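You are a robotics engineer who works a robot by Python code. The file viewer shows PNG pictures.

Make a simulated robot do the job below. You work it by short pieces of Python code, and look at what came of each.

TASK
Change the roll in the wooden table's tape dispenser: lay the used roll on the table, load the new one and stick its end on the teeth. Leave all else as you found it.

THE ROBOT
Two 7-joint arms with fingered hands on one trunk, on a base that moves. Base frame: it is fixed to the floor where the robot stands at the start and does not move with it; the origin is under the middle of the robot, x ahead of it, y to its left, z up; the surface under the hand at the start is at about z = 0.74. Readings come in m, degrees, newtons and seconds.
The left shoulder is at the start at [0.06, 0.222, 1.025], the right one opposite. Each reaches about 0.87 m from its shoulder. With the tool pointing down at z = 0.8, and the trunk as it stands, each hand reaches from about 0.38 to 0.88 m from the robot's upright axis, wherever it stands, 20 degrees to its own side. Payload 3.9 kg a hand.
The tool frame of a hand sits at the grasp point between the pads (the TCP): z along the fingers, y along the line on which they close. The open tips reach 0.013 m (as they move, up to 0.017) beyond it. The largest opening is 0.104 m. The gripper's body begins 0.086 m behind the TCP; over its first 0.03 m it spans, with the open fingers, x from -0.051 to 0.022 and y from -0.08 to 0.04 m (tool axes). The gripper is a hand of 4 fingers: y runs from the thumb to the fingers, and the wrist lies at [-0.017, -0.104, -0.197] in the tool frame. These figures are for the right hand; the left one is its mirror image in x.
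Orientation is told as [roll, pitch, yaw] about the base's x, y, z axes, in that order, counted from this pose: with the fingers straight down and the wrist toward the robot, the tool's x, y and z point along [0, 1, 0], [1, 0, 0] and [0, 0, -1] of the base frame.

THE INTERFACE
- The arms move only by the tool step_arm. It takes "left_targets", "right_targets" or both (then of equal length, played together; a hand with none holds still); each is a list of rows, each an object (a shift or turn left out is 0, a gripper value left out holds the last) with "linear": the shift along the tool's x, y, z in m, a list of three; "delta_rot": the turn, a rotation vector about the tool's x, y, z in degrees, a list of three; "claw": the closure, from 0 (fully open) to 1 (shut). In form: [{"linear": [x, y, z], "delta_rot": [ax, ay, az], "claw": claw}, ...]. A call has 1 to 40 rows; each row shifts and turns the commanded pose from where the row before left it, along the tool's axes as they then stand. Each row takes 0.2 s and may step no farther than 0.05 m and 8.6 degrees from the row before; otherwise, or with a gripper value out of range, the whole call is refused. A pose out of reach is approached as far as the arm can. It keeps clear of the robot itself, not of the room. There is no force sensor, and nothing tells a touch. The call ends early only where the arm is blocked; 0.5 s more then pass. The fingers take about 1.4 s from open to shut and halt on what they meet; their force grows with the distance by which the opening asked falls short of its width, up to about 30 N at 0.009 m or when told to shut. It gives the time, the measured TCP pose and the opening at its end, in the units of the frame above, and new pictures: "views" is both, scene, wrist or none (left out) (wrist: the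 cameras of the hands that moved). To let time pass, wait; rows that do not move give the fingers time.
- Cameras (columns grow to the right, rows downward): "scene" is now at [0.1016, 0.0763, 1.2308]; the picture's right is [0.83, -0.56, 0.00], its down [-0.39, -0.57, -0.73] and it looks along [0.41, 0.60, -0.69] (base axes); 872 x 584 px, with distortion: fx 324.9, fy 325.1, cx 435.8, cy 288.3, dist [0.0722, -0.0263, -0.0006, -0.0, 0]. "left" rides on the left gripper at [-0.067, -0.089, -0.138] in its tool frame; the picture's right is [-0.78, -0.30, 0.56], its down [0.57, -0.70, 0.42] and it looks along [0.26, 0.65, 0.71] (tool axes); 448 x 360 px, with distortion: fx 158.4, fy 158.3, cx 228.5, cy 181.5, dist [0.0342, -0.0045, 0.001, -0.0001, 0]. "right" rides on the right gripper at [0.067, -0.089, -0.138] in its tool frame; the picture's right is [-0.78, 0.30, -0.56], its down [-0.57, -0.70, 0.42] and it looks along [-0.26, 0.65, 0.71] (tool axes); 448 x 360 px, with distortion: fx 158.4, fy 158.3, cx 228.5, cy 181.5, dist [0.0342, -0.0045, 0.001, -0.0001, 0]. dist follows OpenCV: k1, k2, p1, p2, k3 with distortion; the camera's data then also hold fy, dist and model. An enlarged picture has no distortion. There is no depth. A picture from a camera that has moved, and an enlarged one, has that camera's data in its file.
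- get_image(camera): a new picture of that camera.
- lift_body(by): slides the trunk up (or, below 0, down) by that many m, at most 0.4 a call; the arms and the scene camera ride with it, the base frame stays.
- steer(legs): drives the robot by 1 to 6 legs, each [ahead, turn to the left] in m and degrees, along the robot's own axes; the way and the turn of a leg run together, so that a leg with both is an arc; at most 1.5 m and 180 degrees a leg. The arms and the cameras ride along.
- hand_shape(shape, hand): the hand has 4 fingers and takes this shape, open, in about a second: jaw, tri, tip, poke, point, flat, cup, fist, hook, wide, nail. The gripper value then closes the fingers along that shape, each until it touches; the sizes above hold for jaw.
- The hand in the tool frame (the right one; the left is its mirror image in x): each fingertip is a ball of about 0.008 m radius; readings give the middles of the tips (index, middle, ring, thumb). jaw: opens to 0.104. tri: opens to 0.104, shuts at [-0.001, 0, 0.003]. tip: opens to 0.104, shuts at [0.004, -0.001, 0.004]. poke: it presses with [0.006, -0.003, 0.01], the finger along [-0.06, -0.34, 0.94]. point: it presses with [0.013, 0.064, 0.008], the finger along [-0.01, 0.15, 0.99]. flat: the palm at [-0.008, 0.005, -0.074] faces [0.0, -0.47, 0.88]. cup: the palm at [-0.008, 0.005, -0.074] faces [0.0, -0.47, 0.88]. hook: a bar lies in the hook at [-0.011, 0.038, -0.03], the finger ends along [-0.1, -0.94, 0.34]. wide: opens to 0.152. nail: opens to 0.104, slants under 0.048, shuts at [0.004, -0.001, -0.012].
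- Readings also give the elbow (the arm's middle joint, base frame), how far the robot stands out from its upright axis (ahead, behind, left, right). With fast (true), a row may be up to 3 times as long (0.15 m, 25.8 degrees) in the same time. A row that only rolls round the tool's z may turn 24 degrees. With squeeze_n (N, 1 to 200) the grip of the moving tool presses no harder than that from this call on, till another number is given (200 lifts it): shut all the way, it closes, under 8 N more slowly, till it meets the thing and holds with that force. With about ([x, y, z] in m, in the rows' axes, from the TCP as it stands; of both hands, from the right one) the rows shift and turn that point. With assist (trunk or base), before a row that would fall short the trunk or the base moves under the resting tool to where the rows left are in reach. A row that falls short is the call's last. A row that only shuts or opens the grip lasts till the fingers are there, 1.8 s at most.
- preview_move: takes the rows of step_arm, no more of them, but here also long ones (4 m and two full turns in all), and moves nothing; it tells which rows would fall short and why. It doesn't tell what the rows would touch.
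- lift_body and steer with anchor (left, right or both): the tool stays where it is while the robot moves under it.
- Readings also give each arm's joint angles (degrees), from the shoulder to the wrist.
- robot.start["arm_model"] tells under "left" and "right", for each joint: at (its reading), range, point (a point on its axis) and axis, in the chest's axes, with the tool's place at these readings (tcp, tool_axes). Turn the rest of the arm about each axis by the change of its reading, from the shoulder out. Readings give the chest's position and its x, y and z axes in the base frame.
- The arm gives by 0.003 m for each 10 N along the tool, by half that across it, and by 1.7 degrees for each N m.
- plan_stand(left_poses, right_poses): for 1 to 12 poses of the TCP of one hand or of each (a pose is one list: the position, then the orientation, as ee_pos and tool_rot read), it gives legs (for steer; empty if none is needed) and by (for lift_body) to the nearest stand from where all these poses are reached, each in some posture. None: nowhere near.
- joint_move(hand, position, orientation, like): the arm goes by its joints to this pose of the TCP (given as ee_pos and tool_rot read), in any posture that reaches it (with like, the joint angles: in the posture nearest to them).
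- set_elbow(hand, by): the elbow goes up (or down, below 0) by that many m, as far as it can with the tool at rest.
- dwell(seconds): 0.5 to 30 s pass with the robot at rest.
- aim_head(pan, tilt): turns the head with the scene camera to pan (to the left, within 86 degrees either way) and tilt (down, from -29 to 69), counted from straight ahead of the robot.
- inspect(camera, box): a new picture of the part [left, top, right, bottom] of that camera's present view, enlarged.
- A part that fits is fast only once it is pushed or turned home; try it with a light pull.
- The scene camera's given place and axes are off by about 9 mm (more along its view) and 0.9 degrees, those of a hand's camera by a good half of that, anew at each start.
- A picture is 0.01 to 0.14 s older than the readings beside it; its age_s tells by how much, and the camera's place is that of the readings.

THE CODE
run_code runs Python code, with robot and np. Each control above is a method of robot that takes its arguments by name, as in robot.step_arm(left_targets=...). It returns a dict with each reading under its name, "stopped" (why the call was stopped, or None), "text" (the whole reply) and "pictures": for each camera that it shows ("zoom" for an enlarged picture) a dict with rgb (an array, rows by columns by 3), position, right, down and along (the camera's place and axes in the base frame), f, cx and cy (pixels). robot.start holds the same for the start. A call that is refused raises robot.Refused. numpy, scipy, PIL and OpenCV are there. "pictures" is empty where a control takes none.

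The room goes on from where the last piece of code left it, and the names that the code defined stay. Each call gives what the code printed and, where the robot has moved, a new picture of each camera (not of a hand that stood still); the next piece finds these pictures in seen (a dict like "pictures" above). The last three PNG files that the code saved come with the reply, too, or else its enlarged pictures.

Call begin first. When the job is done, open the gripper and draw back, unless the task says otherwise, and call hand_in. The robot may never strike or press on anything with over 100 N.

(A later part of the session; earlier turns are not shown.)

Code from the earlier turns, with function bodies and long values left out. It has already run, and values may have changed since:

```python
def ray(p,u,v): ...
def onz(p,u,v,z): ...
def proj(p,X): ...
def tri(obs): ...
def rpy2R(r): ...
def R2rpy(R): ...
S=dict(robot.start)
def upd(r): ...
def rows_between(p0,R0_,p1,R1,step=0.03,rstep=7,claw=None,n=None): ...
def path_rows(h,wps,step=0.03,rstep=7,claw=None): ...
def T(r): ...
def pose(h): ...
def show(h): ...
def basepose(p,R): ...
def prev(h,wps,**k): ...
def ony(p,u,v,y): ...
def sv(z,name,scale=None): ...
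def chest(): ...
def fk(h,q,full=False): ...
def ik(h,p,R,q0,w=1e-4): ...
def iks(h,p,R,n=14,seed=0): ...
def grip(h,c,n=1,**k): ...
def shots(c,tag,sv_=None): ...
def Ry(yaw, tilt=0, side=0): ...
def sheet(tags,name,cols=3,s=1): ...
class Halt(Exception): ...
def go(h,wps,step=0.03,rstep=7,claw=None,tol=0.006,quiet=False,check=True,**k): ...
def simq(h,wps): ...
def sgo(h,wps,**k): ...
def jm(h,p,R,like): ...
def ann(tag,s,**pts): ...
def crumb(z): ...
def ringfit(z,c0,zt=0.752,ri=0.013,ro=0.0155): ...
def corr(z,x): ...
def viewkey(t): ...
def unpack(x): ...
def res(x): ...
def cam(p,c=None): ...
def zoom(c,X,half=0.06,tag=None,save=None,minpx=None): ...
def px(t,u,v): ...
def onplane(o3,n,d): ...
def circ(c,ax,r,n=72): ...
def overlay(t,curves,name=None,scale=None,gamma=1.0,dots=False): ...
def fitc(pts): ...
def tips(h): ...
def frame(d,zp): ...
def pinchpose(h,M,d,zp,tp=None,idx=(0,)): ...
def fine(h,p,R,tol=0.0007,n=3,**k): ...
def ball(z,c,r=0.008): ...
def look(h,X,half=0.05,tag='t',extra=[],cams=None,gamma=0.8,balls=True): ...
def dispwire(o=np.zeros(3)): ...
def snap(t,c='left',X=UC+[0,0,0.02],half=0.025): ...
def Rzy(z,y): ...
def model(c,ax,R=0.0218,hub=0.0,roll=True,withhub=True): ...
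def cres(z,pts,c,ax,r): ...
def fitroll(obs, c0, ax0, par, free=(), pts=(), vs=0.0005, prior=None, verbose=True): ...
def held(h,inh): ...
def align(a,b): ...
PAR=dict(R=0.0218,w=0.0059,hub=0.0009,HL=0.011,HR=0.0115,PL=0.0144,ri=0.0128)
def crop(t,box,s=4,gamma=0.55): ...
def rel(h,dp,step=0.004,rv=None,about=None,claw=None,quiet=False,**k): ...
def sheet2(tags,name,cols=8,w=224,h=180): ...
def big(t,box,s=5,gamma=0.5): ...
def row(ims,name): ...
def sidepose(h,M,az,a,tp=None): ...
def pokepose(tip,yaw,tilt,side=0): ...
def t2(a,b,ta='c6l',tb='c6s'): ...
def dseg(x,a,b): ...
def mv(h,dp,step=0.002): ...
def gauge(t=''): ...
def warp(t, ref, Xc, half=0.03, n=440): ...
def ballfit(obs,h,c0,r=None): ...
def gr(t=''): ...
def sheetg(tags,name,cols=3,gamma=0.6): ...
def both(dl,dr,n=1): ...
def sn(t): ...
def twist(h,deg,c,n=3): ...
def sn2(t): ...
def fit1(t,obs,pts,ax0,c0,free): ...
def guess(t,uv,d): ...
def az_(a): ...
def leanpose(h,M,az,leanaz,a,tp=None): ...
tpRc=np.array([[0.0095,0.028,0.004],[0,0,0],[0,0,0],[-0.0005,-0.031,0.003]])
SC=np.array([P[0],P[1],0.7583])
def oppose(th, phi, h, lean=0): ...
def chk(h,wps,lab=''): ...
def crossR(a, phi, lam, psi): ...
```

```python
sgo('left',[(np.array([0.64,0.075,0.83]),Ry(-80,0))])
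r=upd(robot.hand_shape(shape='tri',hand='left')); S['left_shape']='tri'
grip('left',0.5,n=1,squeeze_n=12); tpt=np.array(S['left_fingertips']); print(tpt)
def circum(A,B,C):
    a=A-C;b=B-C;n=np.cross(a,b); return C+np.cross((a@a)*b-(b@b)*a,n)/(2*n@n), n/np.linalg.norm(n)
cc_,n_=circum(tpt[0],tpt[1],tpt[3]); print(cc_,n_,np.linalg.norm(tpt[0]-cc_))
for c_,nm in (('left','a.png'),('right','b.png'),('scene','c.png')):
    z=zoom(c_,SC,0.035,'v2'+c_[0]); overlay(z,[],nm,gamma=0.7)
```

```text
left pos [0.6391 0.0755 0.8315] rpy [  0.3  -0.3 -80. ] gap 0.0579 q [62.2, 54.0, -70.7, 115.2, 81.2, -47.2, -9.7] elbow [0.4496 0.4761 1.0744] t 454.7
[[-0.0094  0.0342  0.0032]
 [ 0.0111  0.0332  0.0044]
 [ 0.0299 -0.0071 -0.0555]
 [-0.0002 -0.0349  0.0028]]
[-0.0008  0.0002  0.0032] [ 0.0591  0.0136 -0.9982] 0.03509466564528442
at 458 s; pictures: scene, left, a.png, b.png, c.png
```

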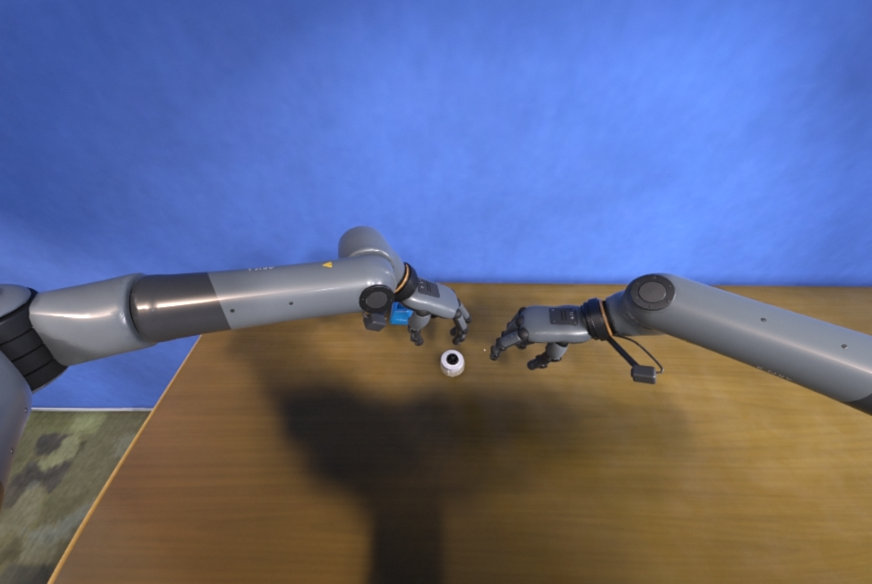

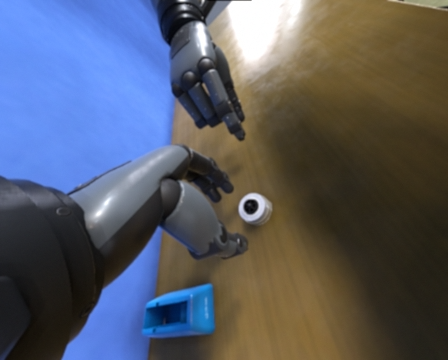

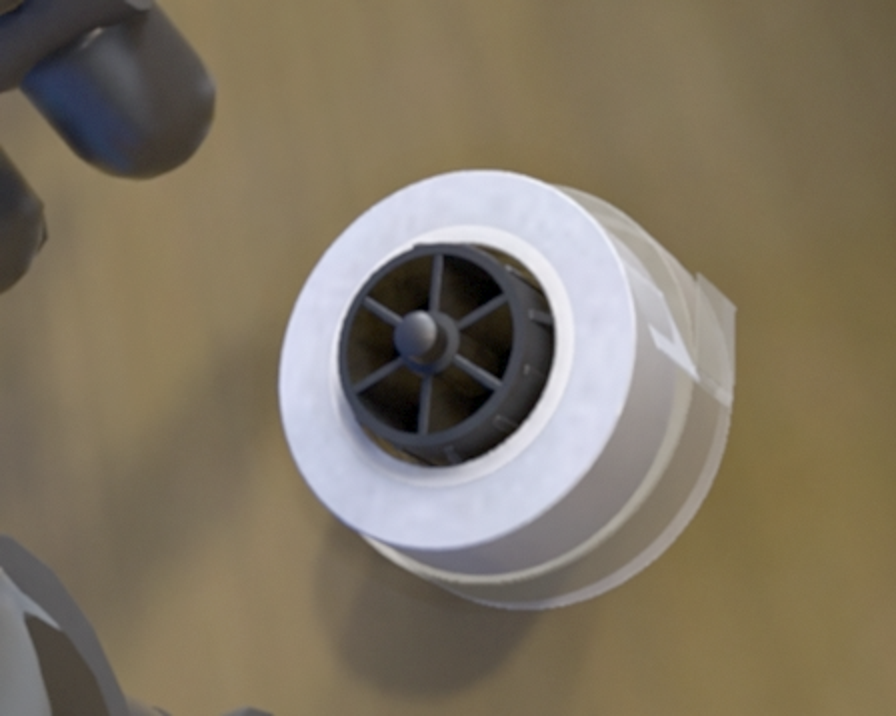

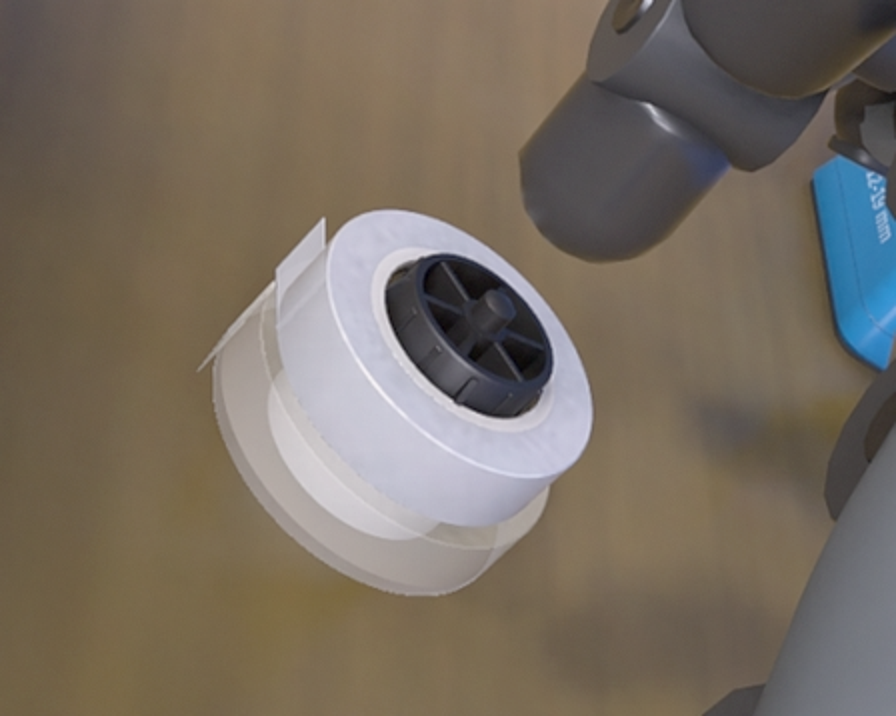

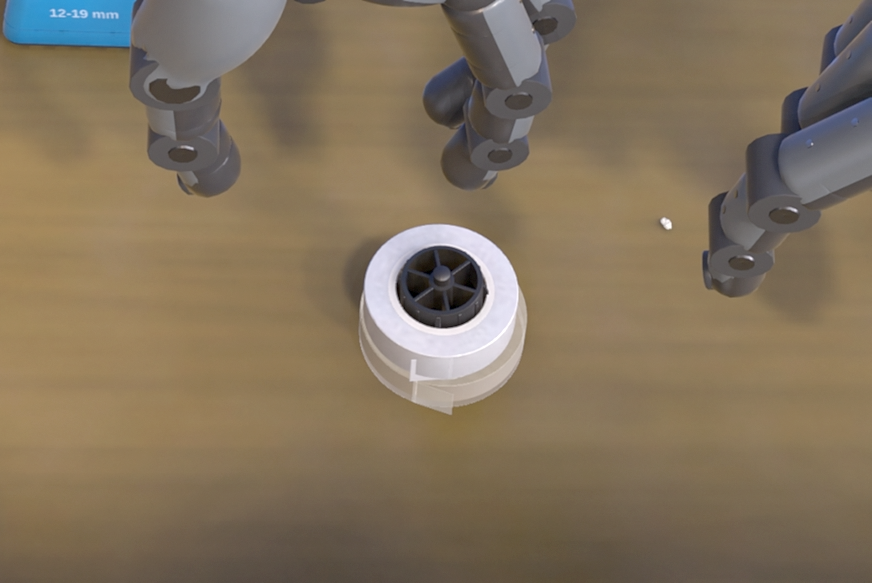

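```python
pin,e=tri([px('v2l',414,334),px('v2r',499,305),px('v2s',442,273)]); print(pin,e)
SC=np.array([pin[0],pin[1],0.7583]); X=SC.copy()
RL=Ry(-80,0); pL=SC+[0,0,0.0012]-RL@np.array([0.0,0.0,0.0035])
go('left',[(pL+[0,0,0.03],RL),(pL+[0,0,0.006],RL)],step=0.01,quiet=True)
fine('left',pL,RL,step=0.003); print(tips('left'))
grip('left',0.58,n=1,squeeze_n=15); grip('left',1.0,n=1,squeeze_n=15); show('left'); print(tips('left'))
look('left',SC,0.035,'v3',cams=['right','left'])
```

```text
[0.6369 0.046  0.7709] [0.00044619542259911665, 0.00037611411532910107, 0.0006212508529648591]
left pos [0.6361 0.0458 0.7652] rpy [  0.1  -0.2 -80.5] gap 0.0522 q [58.6, 45.2, -75.6, 107.5, 73.5, -43.1, -9.3] elbow [0.4576 0.4474 1.0377] t 461.6
[[0.6325 0.0105 0.7621]
 [0.6525 0.0149 0.7609]
 [0.664  0.0583 0.819 ]
 [0.6301 0.0802 0.7623]]
left pos [0.6362 0.0459 0.765 ] rpy [  0.1  -0.2 -80.5] gap 0.0368 q [58.5, 45.2, -75.6, 107.4, 73.5, -43.1, -9.3] elbow [0.4576 0.4474 1.0377] t 463.6
[[0.6317 0.0191 0.7613]
 [0.651  0.0218 0.7608]
 [0.6639 0.0578 0.8231]
 [0.632  0.0717 0.763 ]]
at 464 s; pictures: scene, left, a.png, b.png
```

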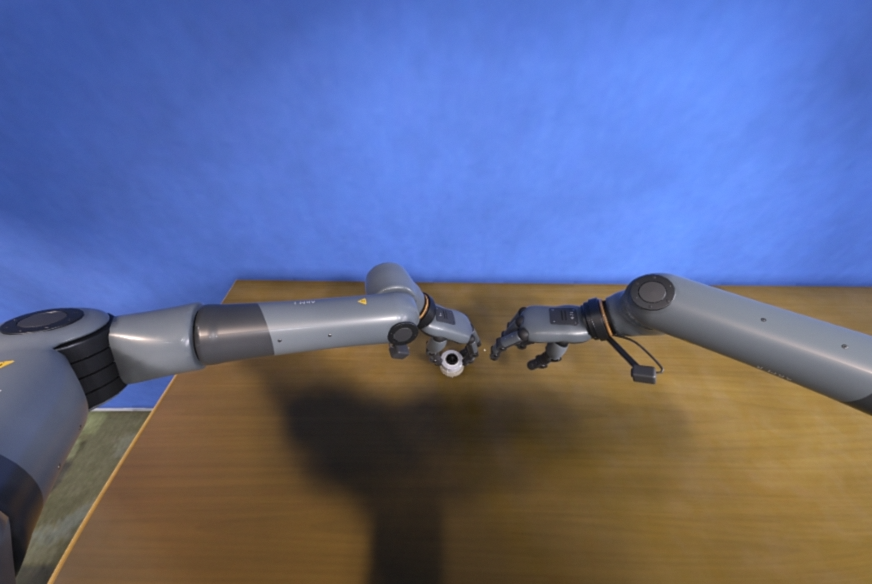

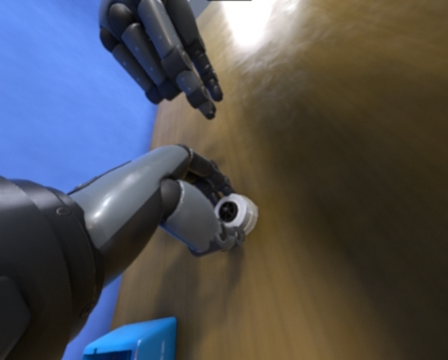

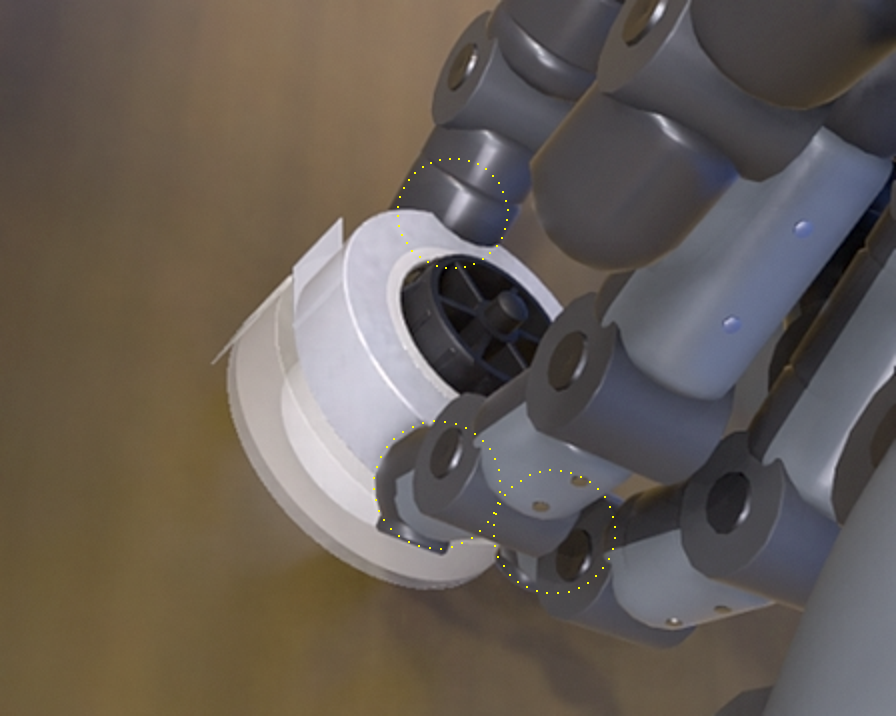

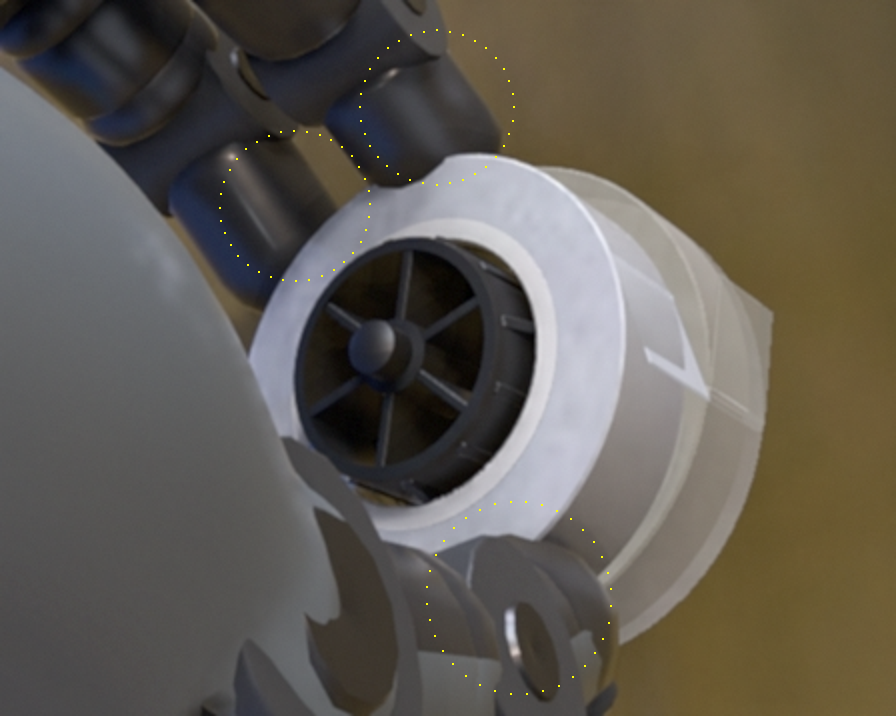

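```python
grip('left',0.53,n=1)
rel('left',[0,0,-0.003],step=0.0015); print(tips('left')[[0,1,3]])
grip('left',0.6,n=1,squeeze_n=20); grip('left',1.0,n=1,squeeze_n=20); show('left'); print(tips('left')[[0,1,3]])
look('left',SC,0.035,'v4',cams=['right','left'],balls=False)
```

```text
left pos [0.6378 0.0467 0.7599] rpy [  0.1  -0.2 -80.5] gap 0.0475 q [58.3, 44.9, -75.8, 107.0, 73.3, -42.8, -9.5] elbow [0.4574 0.4479 1.0361] t 465.5
[[0.6337 0.0129 0.7558]
 [0.6541 0.0163 0.7562]
 [0.6326 0.0795 0.7567]]
left pos [0.6359 0.0463 0.7611] rpy [  0.1  -0.3 -80.5] gap 0.0388 q [58.3, 45.0, -75.7, 107.2, 73.4, -42.8, -9.5] elbow [0.4574 0.4479 1.0361] t 467.3
[[0.6313 0.0176 0.7573]
 [0.6519 0.0211 0.7579]
 [0.6318 0.0737 0.7575]]
at 467 s; pictures: scene, a.png, b.png
```

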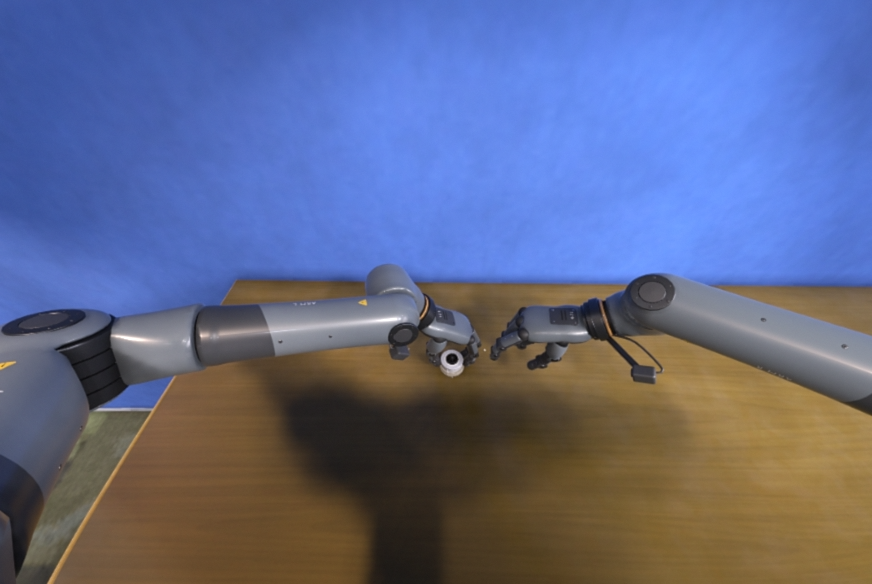

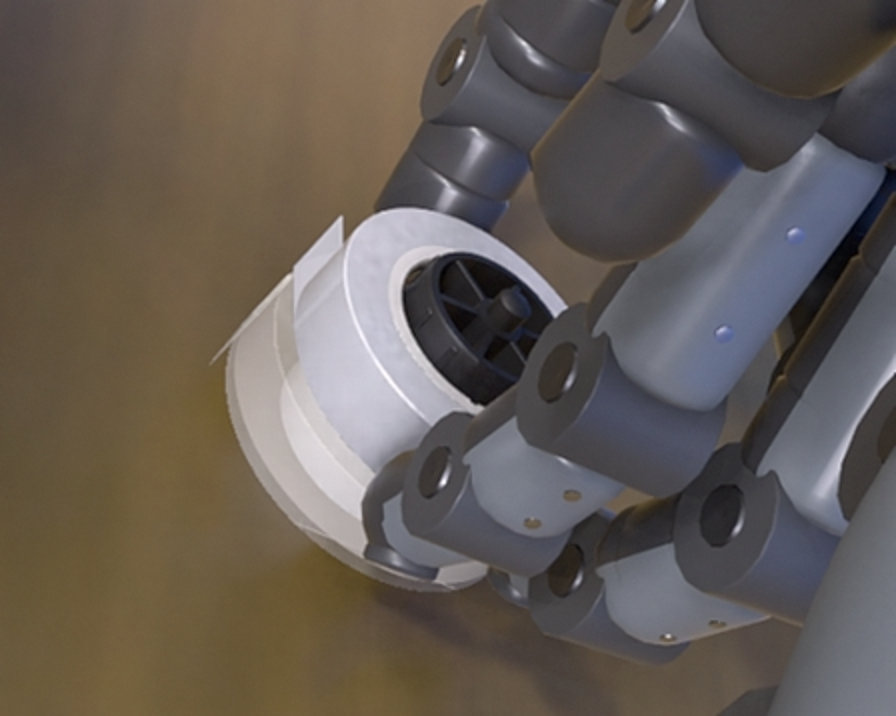

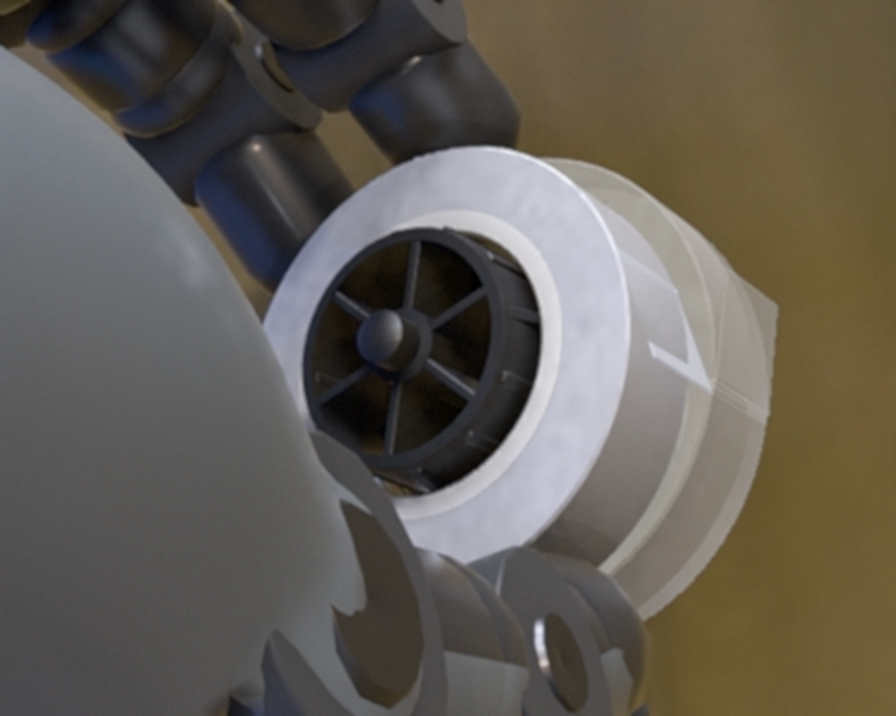

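```python
pl,Rl=pose('left'); HC=(Rl.T@(SC-pl),Rl.T@np.array([0,0,1.])); print(HC)
rel('left',[0,0,0.005],step=0.002,quiet=True)
zoom('right',SC,0.035,'v5r'); overlay('v5r',[],'a.png',gamma=0.7)
```

```text
(array([0.0009, 0.0005, 0.0028]), array([ 0.0017,  0.0052, -1.    ]))
at 468 s; pictures: scene, left, a.png
```

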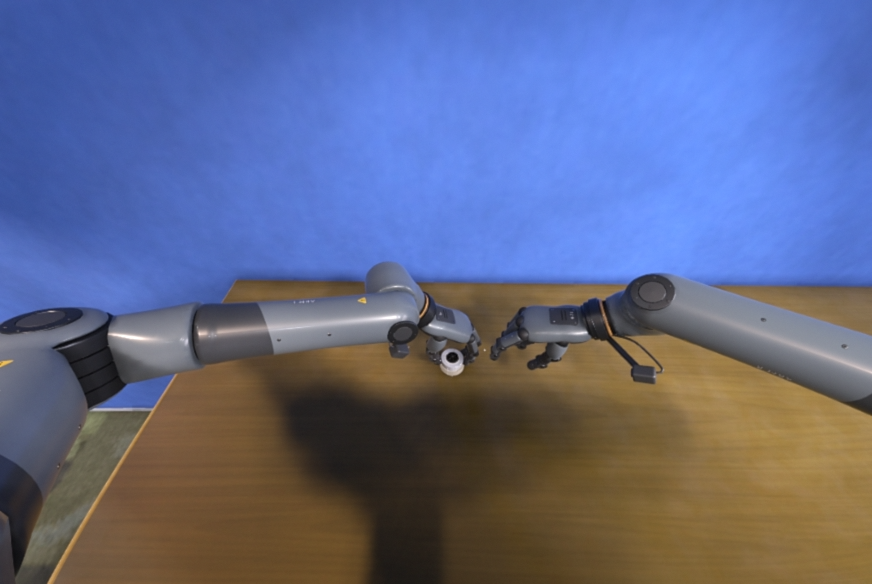

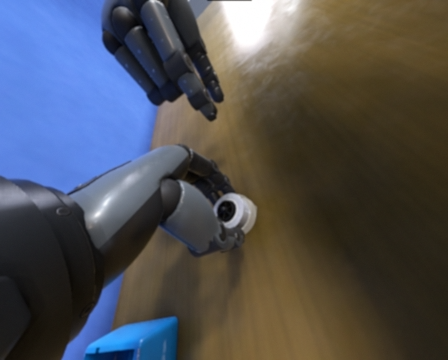

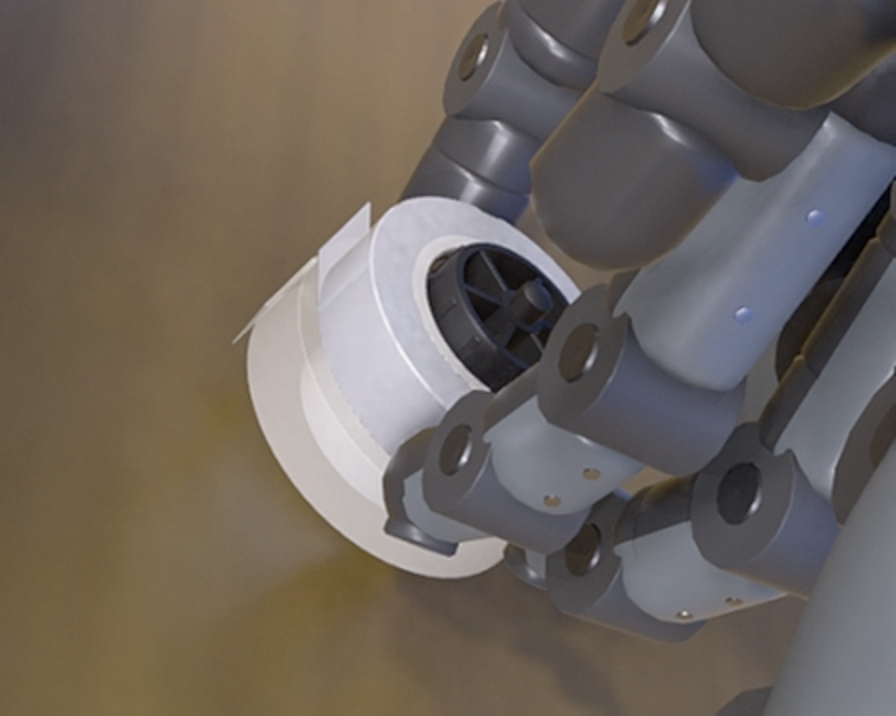

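```python
M=np.array([0.675,0.025,0.835]); RL=Ry(-80,56); a=-RL[:,2]
d,zp=crossR(a,-20,55,10); pR,RR=pinchpose('right',M-a*0.017,d,zp,tpRc)
sgo('right',[(np.array([0.64,-0.11,0.85]),Ry(50,15)),(pR+[0.0,-0.10,0.01],RR)],step=0.02,rstep=6)
sgo('left',[(np.array([0.65,0.04,0.80]),Ry(-80,10)),(M,RL)],step=0.012,rstep=5)
c,ax=held('left',HC); print(c,ax)
for c_,nm in (('left','a.png'),('right','b.png'),('scene','c.png')):
    z=zoom(c_,c-ax*0.006,0.04,'v6'+c_[0]); overlay(z,model(c,ax,0.0222,-0.0002)+model(c-ax*0.0122,ax,0.0243,withhub=False),nm,gamma=0.7)
```

```text
right pos [ 0.6788 -0.0939  0.8324] rpy [69.4 25.2 17.1] gap 0.058 q [39.2, 71.5, -52.5, 92.3, 139.0, -48.8, 18.7] elbow [ 0.3545 -0.3891  1.0669] t 473.1
left pos [0.6746 0.0263 0.8323] rpy [ -0.7 -56.1 -79.2] gap 0.0359 q [25.0, 32.5, -33.0, 92.5, 129.8, -43.5, -85.2] elbow [0.3577 0.4357 0.9088] t 476.2
[0.676  0.0239 0.8312] [-0.1412  0.815   0.562 ]
at 476 s; pictures: scene, right, left, a.png, b.png, c.png
```

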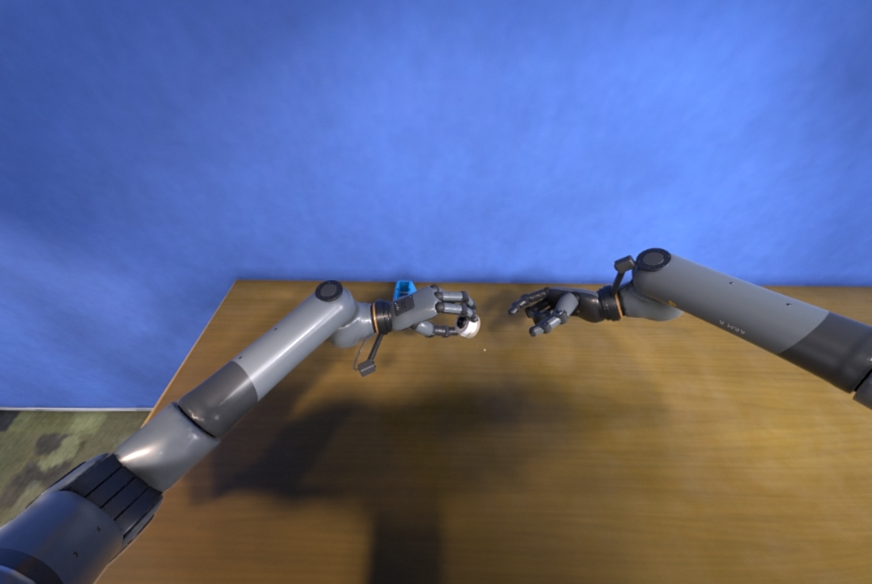

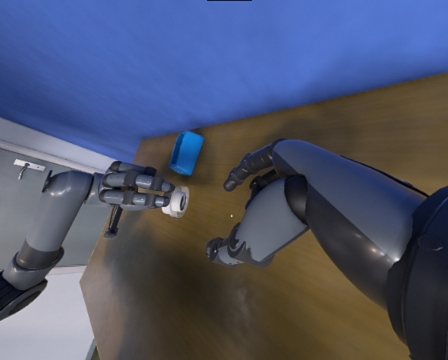

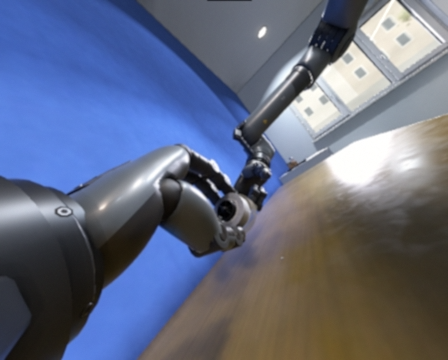

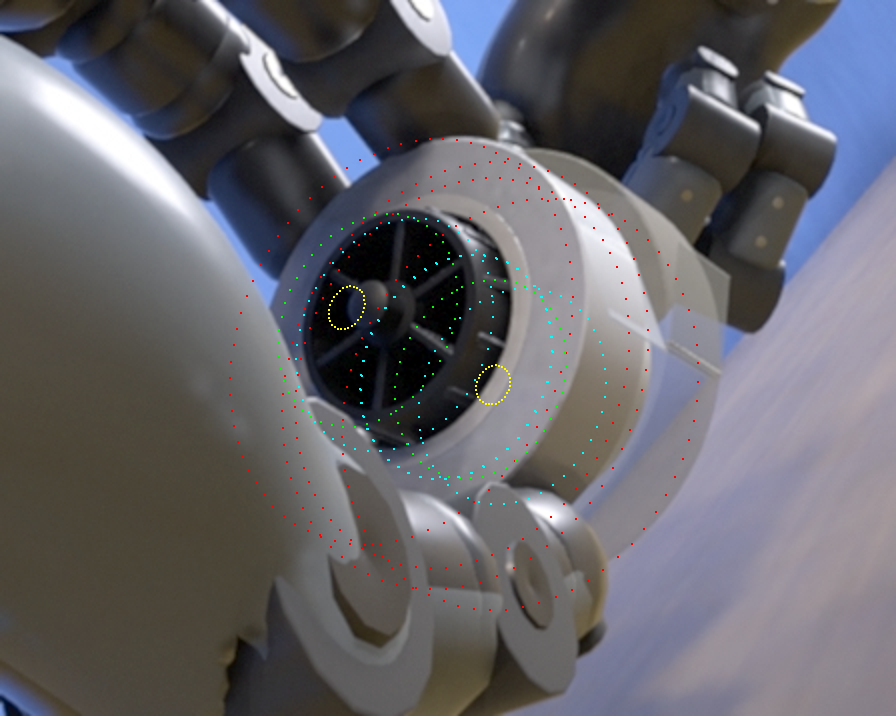

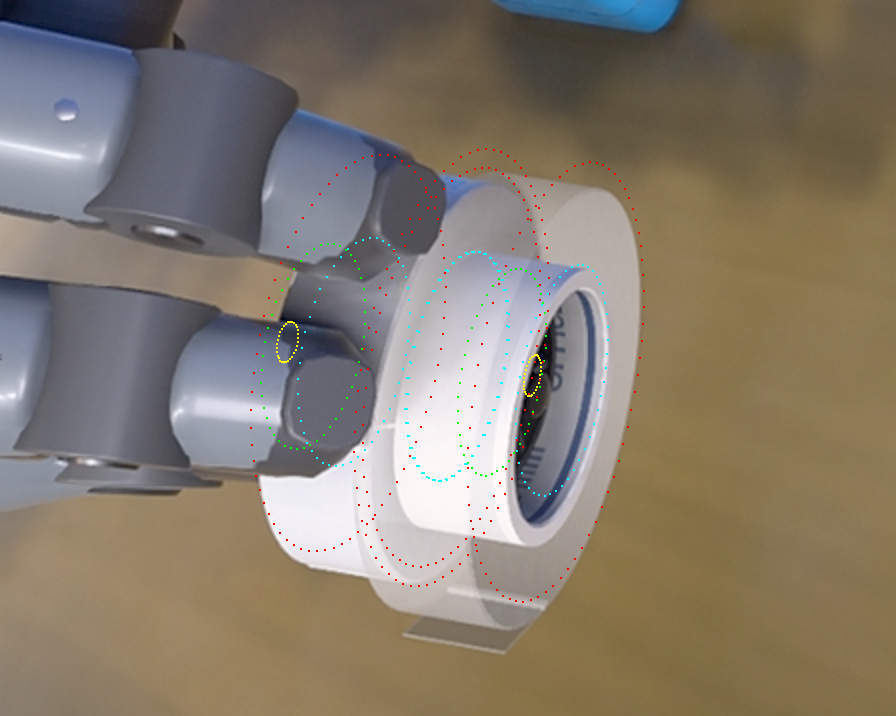

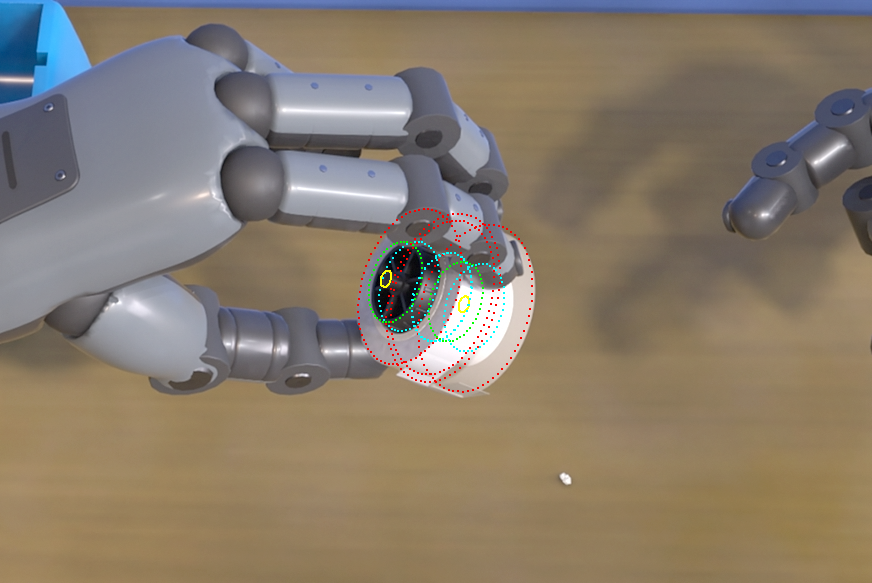

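```python
obs=[('v6l','w','R',[(272,310),(300,240),(350,185),(420,145),(470,137),(530,160),(572,215),(584,290),(568,380),(530,460)]),
('v6l','hub+HL','HR',[(305,320),(325,260),(370,220),(420,208),(462,232),(477,290),(460,360),(420,410),(370,425),(325,400)]),
('v6r','-0.0181','0.0243',[(590,186),(625,205),(640,260),(638,350),(615,470),(575,570),(530,622)]),
('v6r','-0.0183','0.0128',[(580,288),(600,320),(597,400),(570,480),(535,524),(517,480),(525,400),(550,320)]),
('v6r','w','R',[(258,475),(275,535),(305,562)]),
('v6s','w','R',[(360,310),(368,345),(390,372),(375,255)]),
('v6s','-0.0181','0.0243',[(533,290),(520,345),(490,385),(465,396),(525,245)])]
c,ax,p=fitroll(obs,c,ax,dict(PAR,hub=-0.0002))
pl,Rl=pose('left'); HC=(Rl.T@(c-pl),Rl.T@ax); print(HC)
tl_=tips('left')[[0,1,3]]-c; print('axial',tl_@ax,'radial',np.linalg.norm(tl_-np.outer(tl_@ax,ax),axis=1))
for c_,nm in (('left','a.png'),('right','b.png')):
    overlay('v6'+c_[0],model(c,ax,0.0222,-0.0002)+model(c-ax*0.0122,ax,0.0243,withhub=False),nm,gamma=0.7)
```

```text
c [0.6745 0.0232 0.8304] ax [-0.1108  0.8037  0.5846] {} rms 2.03 sd [0.36 0.44 0.4  0.21 0.21] {'v6l': array([-0.1, -1.1, -0.3]), 'v6r': array([-0.3,  0.8,  0. ]), 'v6s': array([0.4, 0.1, 0.3])}
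(array([-0.0006,  0.0001,  0.0036]), array([ 0.0295,  0.0333, -0.999 ]))
axial [-0.0003  0.0009  0.0002] radial [0.0282 0.0283 0.0255]
at 476 s; pictures: a.png, b.png
```

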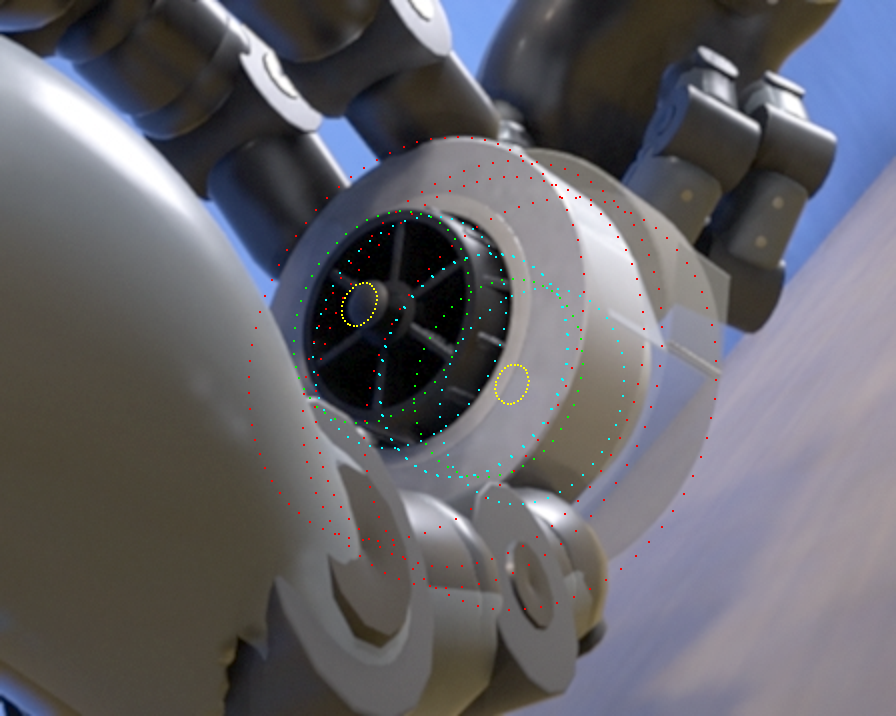

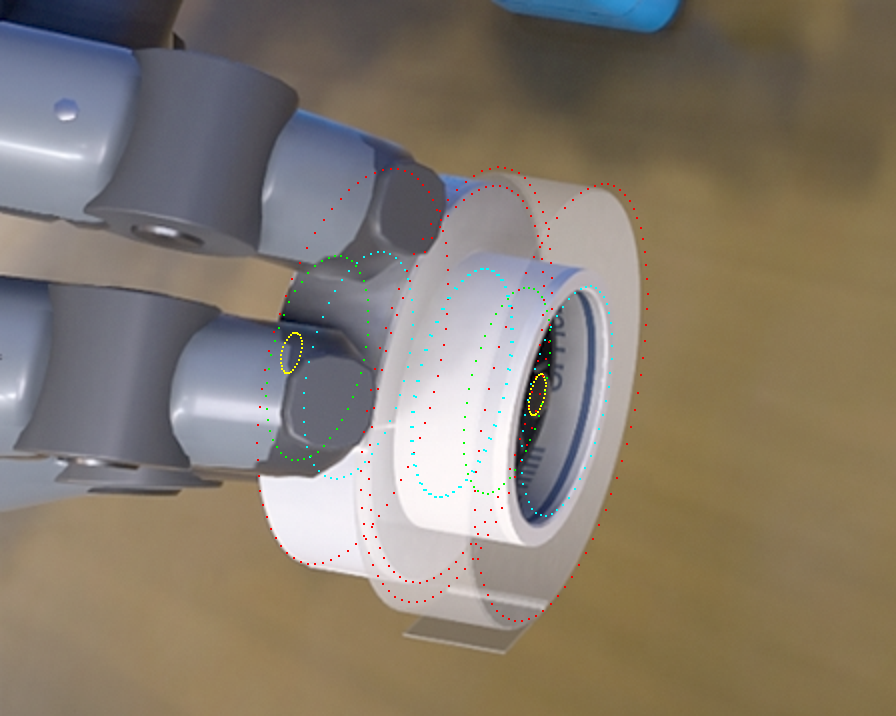

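```python
d,zp=crossR(ax,-20,55,10); NC=c-ax*0.0122
pR,RR=pinchpose('right',NC+ax*0.0003,d,zp,tpRc)
grip('right',0.40,n=1)
sgo('right',[(pR-RR[:,2]*0.055,RR),(pR-RR[:,2]*0.02,RR)],step=0.012)
look('right',NC,0.045,'v7',cams=['right','left','scene'])
```

```text
right pos [ 0.684  -0.0086  0.8265] rpy [71.2 25.7 16.6] gap 0.0615 q [44.4, 65.1, -59.0, 96.9, 132.6, -37.9, 28.7] elbow [ 0.3832 -0.3706  1.0499] t 478.7
at 479 s; pictures: scene, right, a.png, b.png, c.png
```

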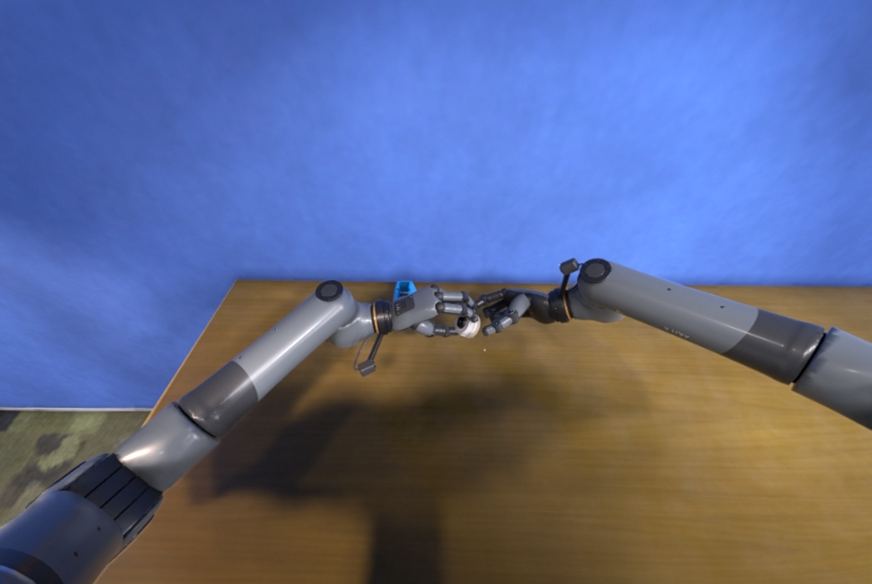

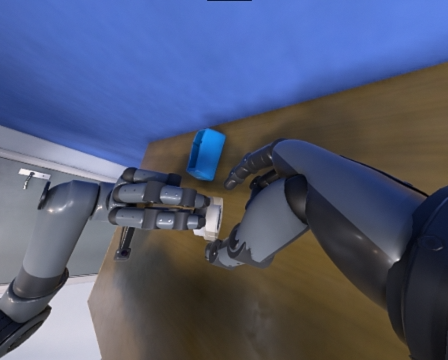

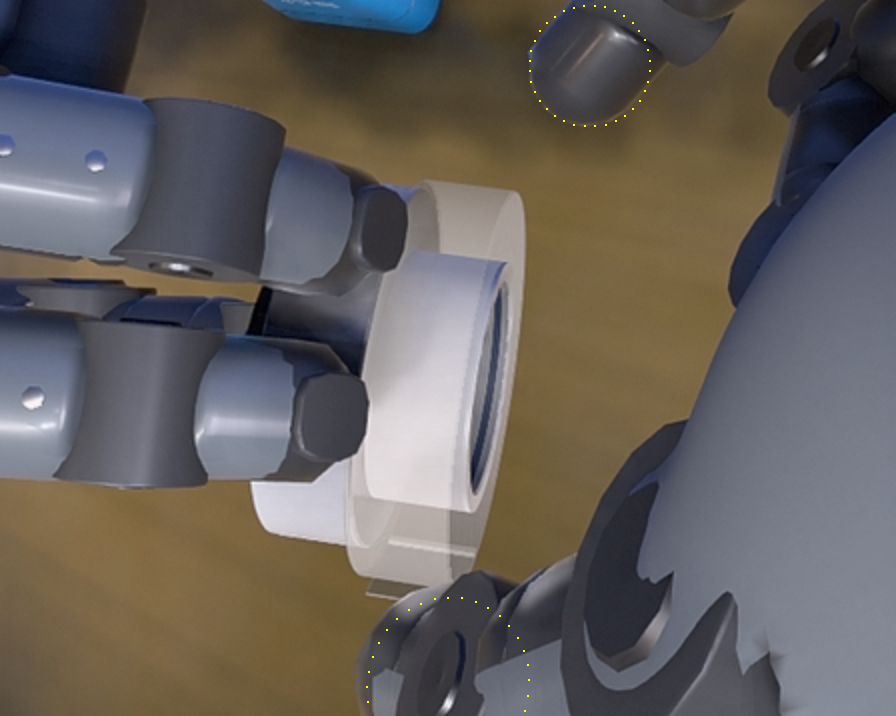

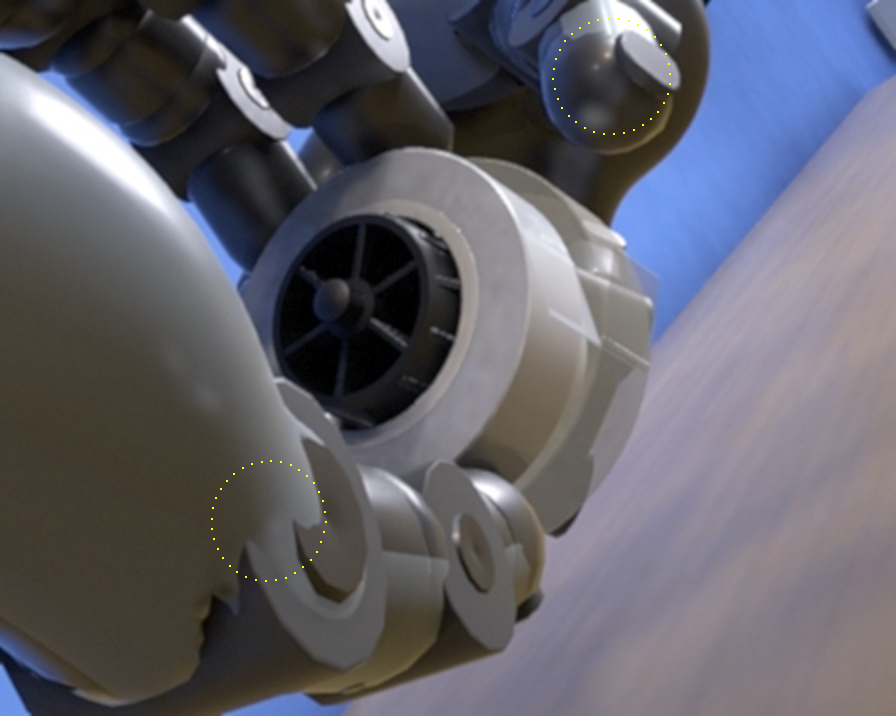

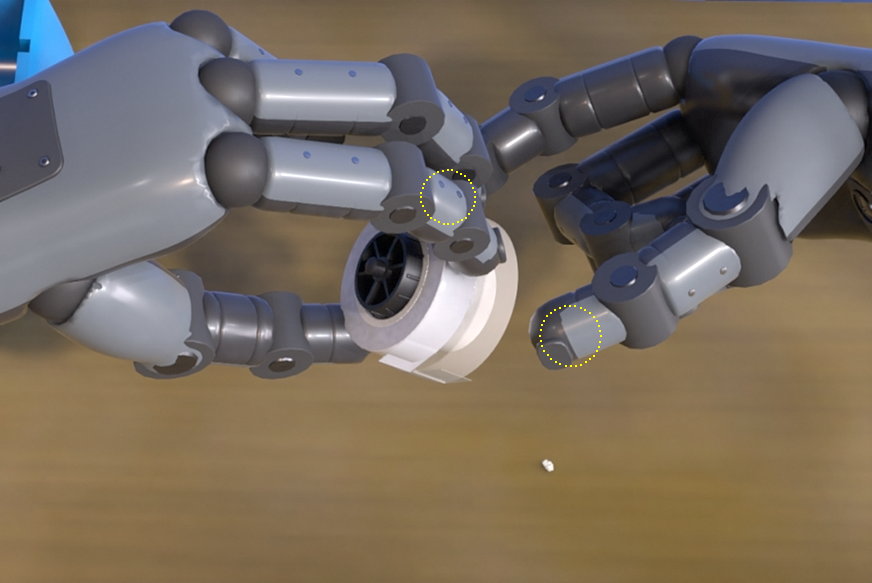

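```python
go('right',[(pR-RR[:,2]*0.004,RR)],step=0.005,quiet=True); fine('right',pR,RR,step=0.002)
grip('right',0.47,n=1)
t_=tips('right')[[0,3]]-NC; print('axial',t_@ax,'radial',np.linalg.norm(t_-np.outer(t_@ax,ax),axis=1),'mid',t_.mean(0))
look('right',NC,0.04,'v8',cams=['right','left','scene'],extra=model(NC,ax,0.0243,withhub=False)[:2])
```

```text
right pos [0.6788 0.008  0.8182] rpy [71. 26. 16.] gap 0.0615 q [46.1, 64.7, -62.5, 98.9, 131.6, -34.1, 30.7] elbow [ 0.3912 -0.367   1.0516] t 482.2
axial [-0.0023 -0.0004] radial [0.0379 0.0342] mid [ 0.0019 -0.0006 -0.0011]
at 483 s; pictures: scene, right, a.png, b.png, c.png
```

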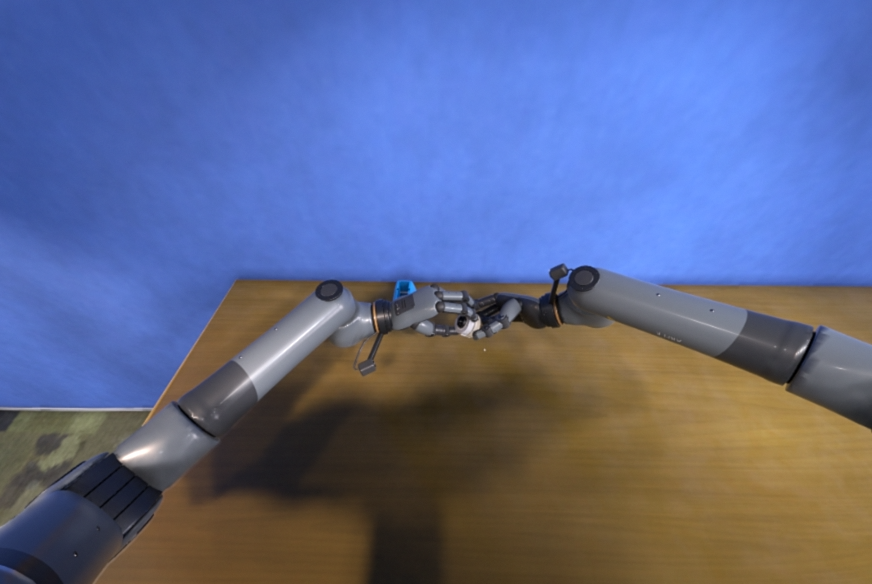

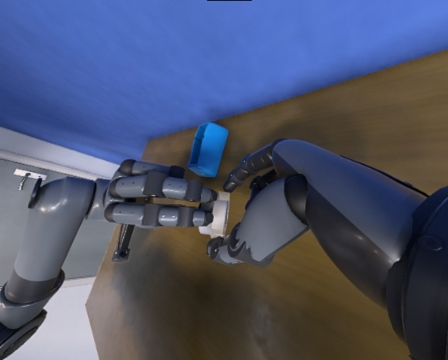

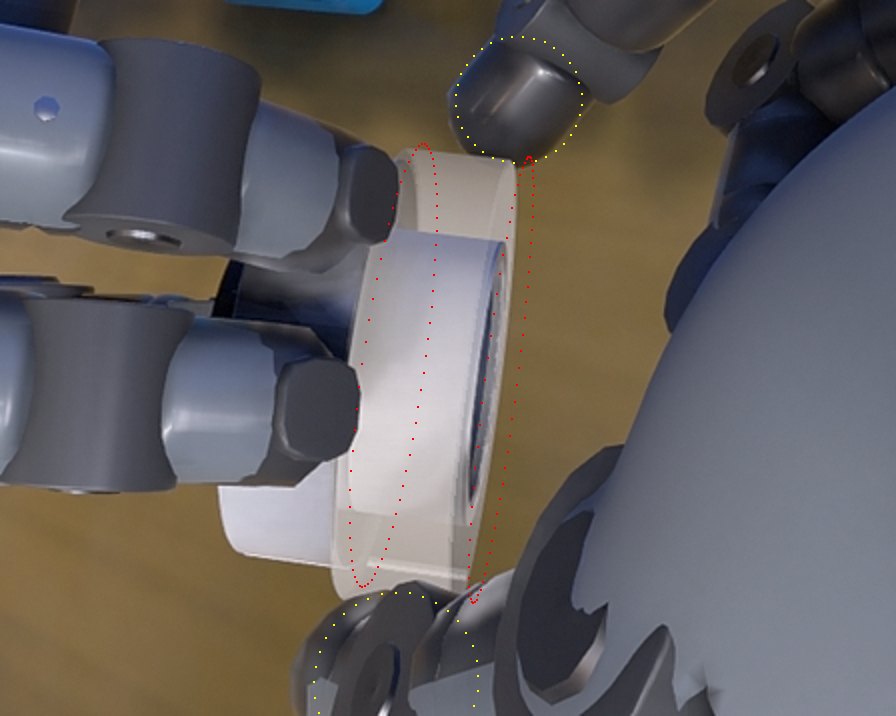

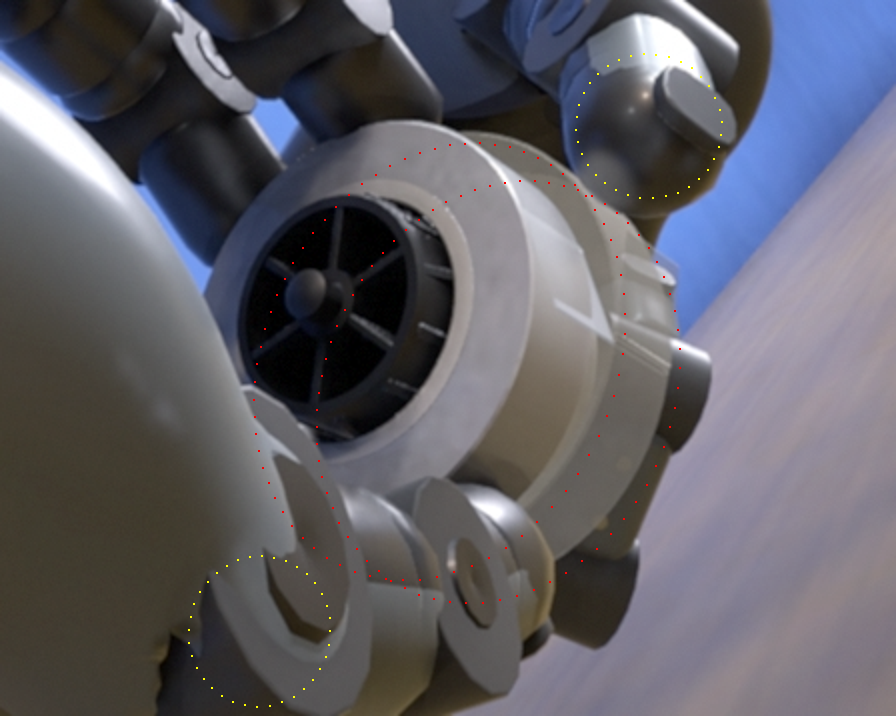

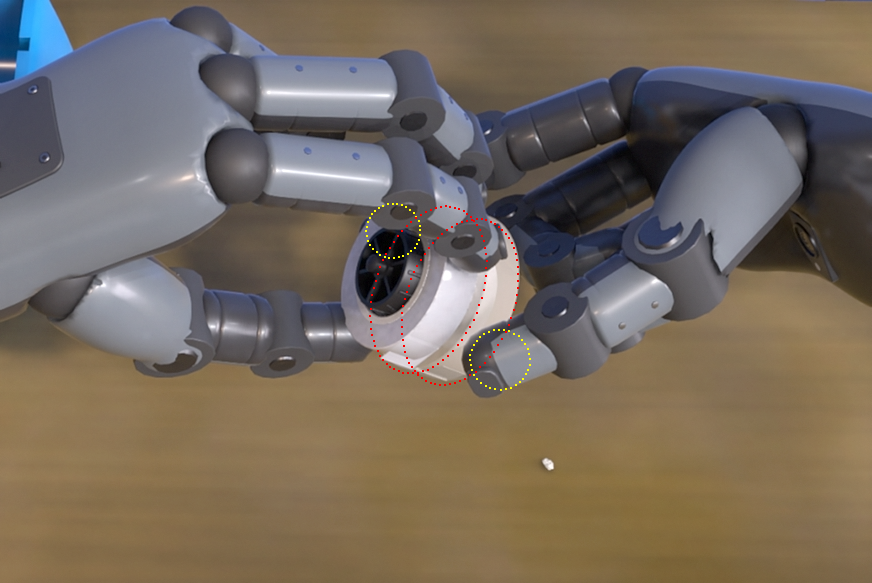

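```python
mid=tips('right')[[0,3]].mean(0)
rel('right',ax*0.0026-d*0.0012,step=0.0015,rv=np.cross(d,ax)*2.0,about=mid)
grip('right',0.53,n=1,squeeze_n=18); grip('right',1.0,n=1,squeeze_n=18); show('right')
t_=tips('right')[[0,3]]-NC; print('axial',t_@ax,'radial',np.linalg.norm(t_-np.outer(t_@ax,ax),axis=1))
CM={'left':pose('left')[0].copy(),'right':pose('right')[0].copy()}
def gax(): print('give along axis L %.1f R %.1f'%((CM['left']-pose('left')[0])@ax*1e3,(CM['right']-pose('right')[0])@ax*1e3),'gaps',S['left_opening'] if 'left_opening' in S else '',[k for k in S if 'open' in k or 'gap' in k])
tg=[]; tl=[]; X=NC.copy()
def sn3(t,half=0.032):
    zoom('right',X,half,t+'r'); zoom('left',X,half,t+'l'); tg.append(t+'r'); tl.append(t+'l')
sn3('w8')
for i in range(3):
    both(ax*0.0006,-ax*0.001); gax(); sn3('w9%d'%i)
sheetg(tg+tl,'a.png',4,0.65)
```

```text
right pos [0.6766 0.0097 0.8194] rpy [71.6 24.9 18.1] gap 0.0551 q [45.2, 63.8, -60.8, 97.8, 132.6, -36.1, 27.7] elbow [ 0.392  -0.3655  1.0495] t 483.8
right pos [0.6764 0.01   0.8194] rpy [71.6 24.9 18.1] gap 0.0414 q [45.2, 63.8, -60.9, 97.9, 132.6, -36.1, 27.9] elbow [ 0.3901 -0.3663  1.0472] t 485.7
axial [ 0.0013 -0.0016] radial [0.0277 0.0305]
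give along axis L 1.1 R -0.5 gaps  ['left_finger_gap', 'right_finger_gap']
give along axis L 1.6 R -2.6 gaps  ['left_finger_gap', 'right_finger_gap']
give along axis L 2.7 R -3.2 gaps  ['left_finger_gap', 'right_finger_gap']
at 487 s; pictures: scene, right, a.png
```

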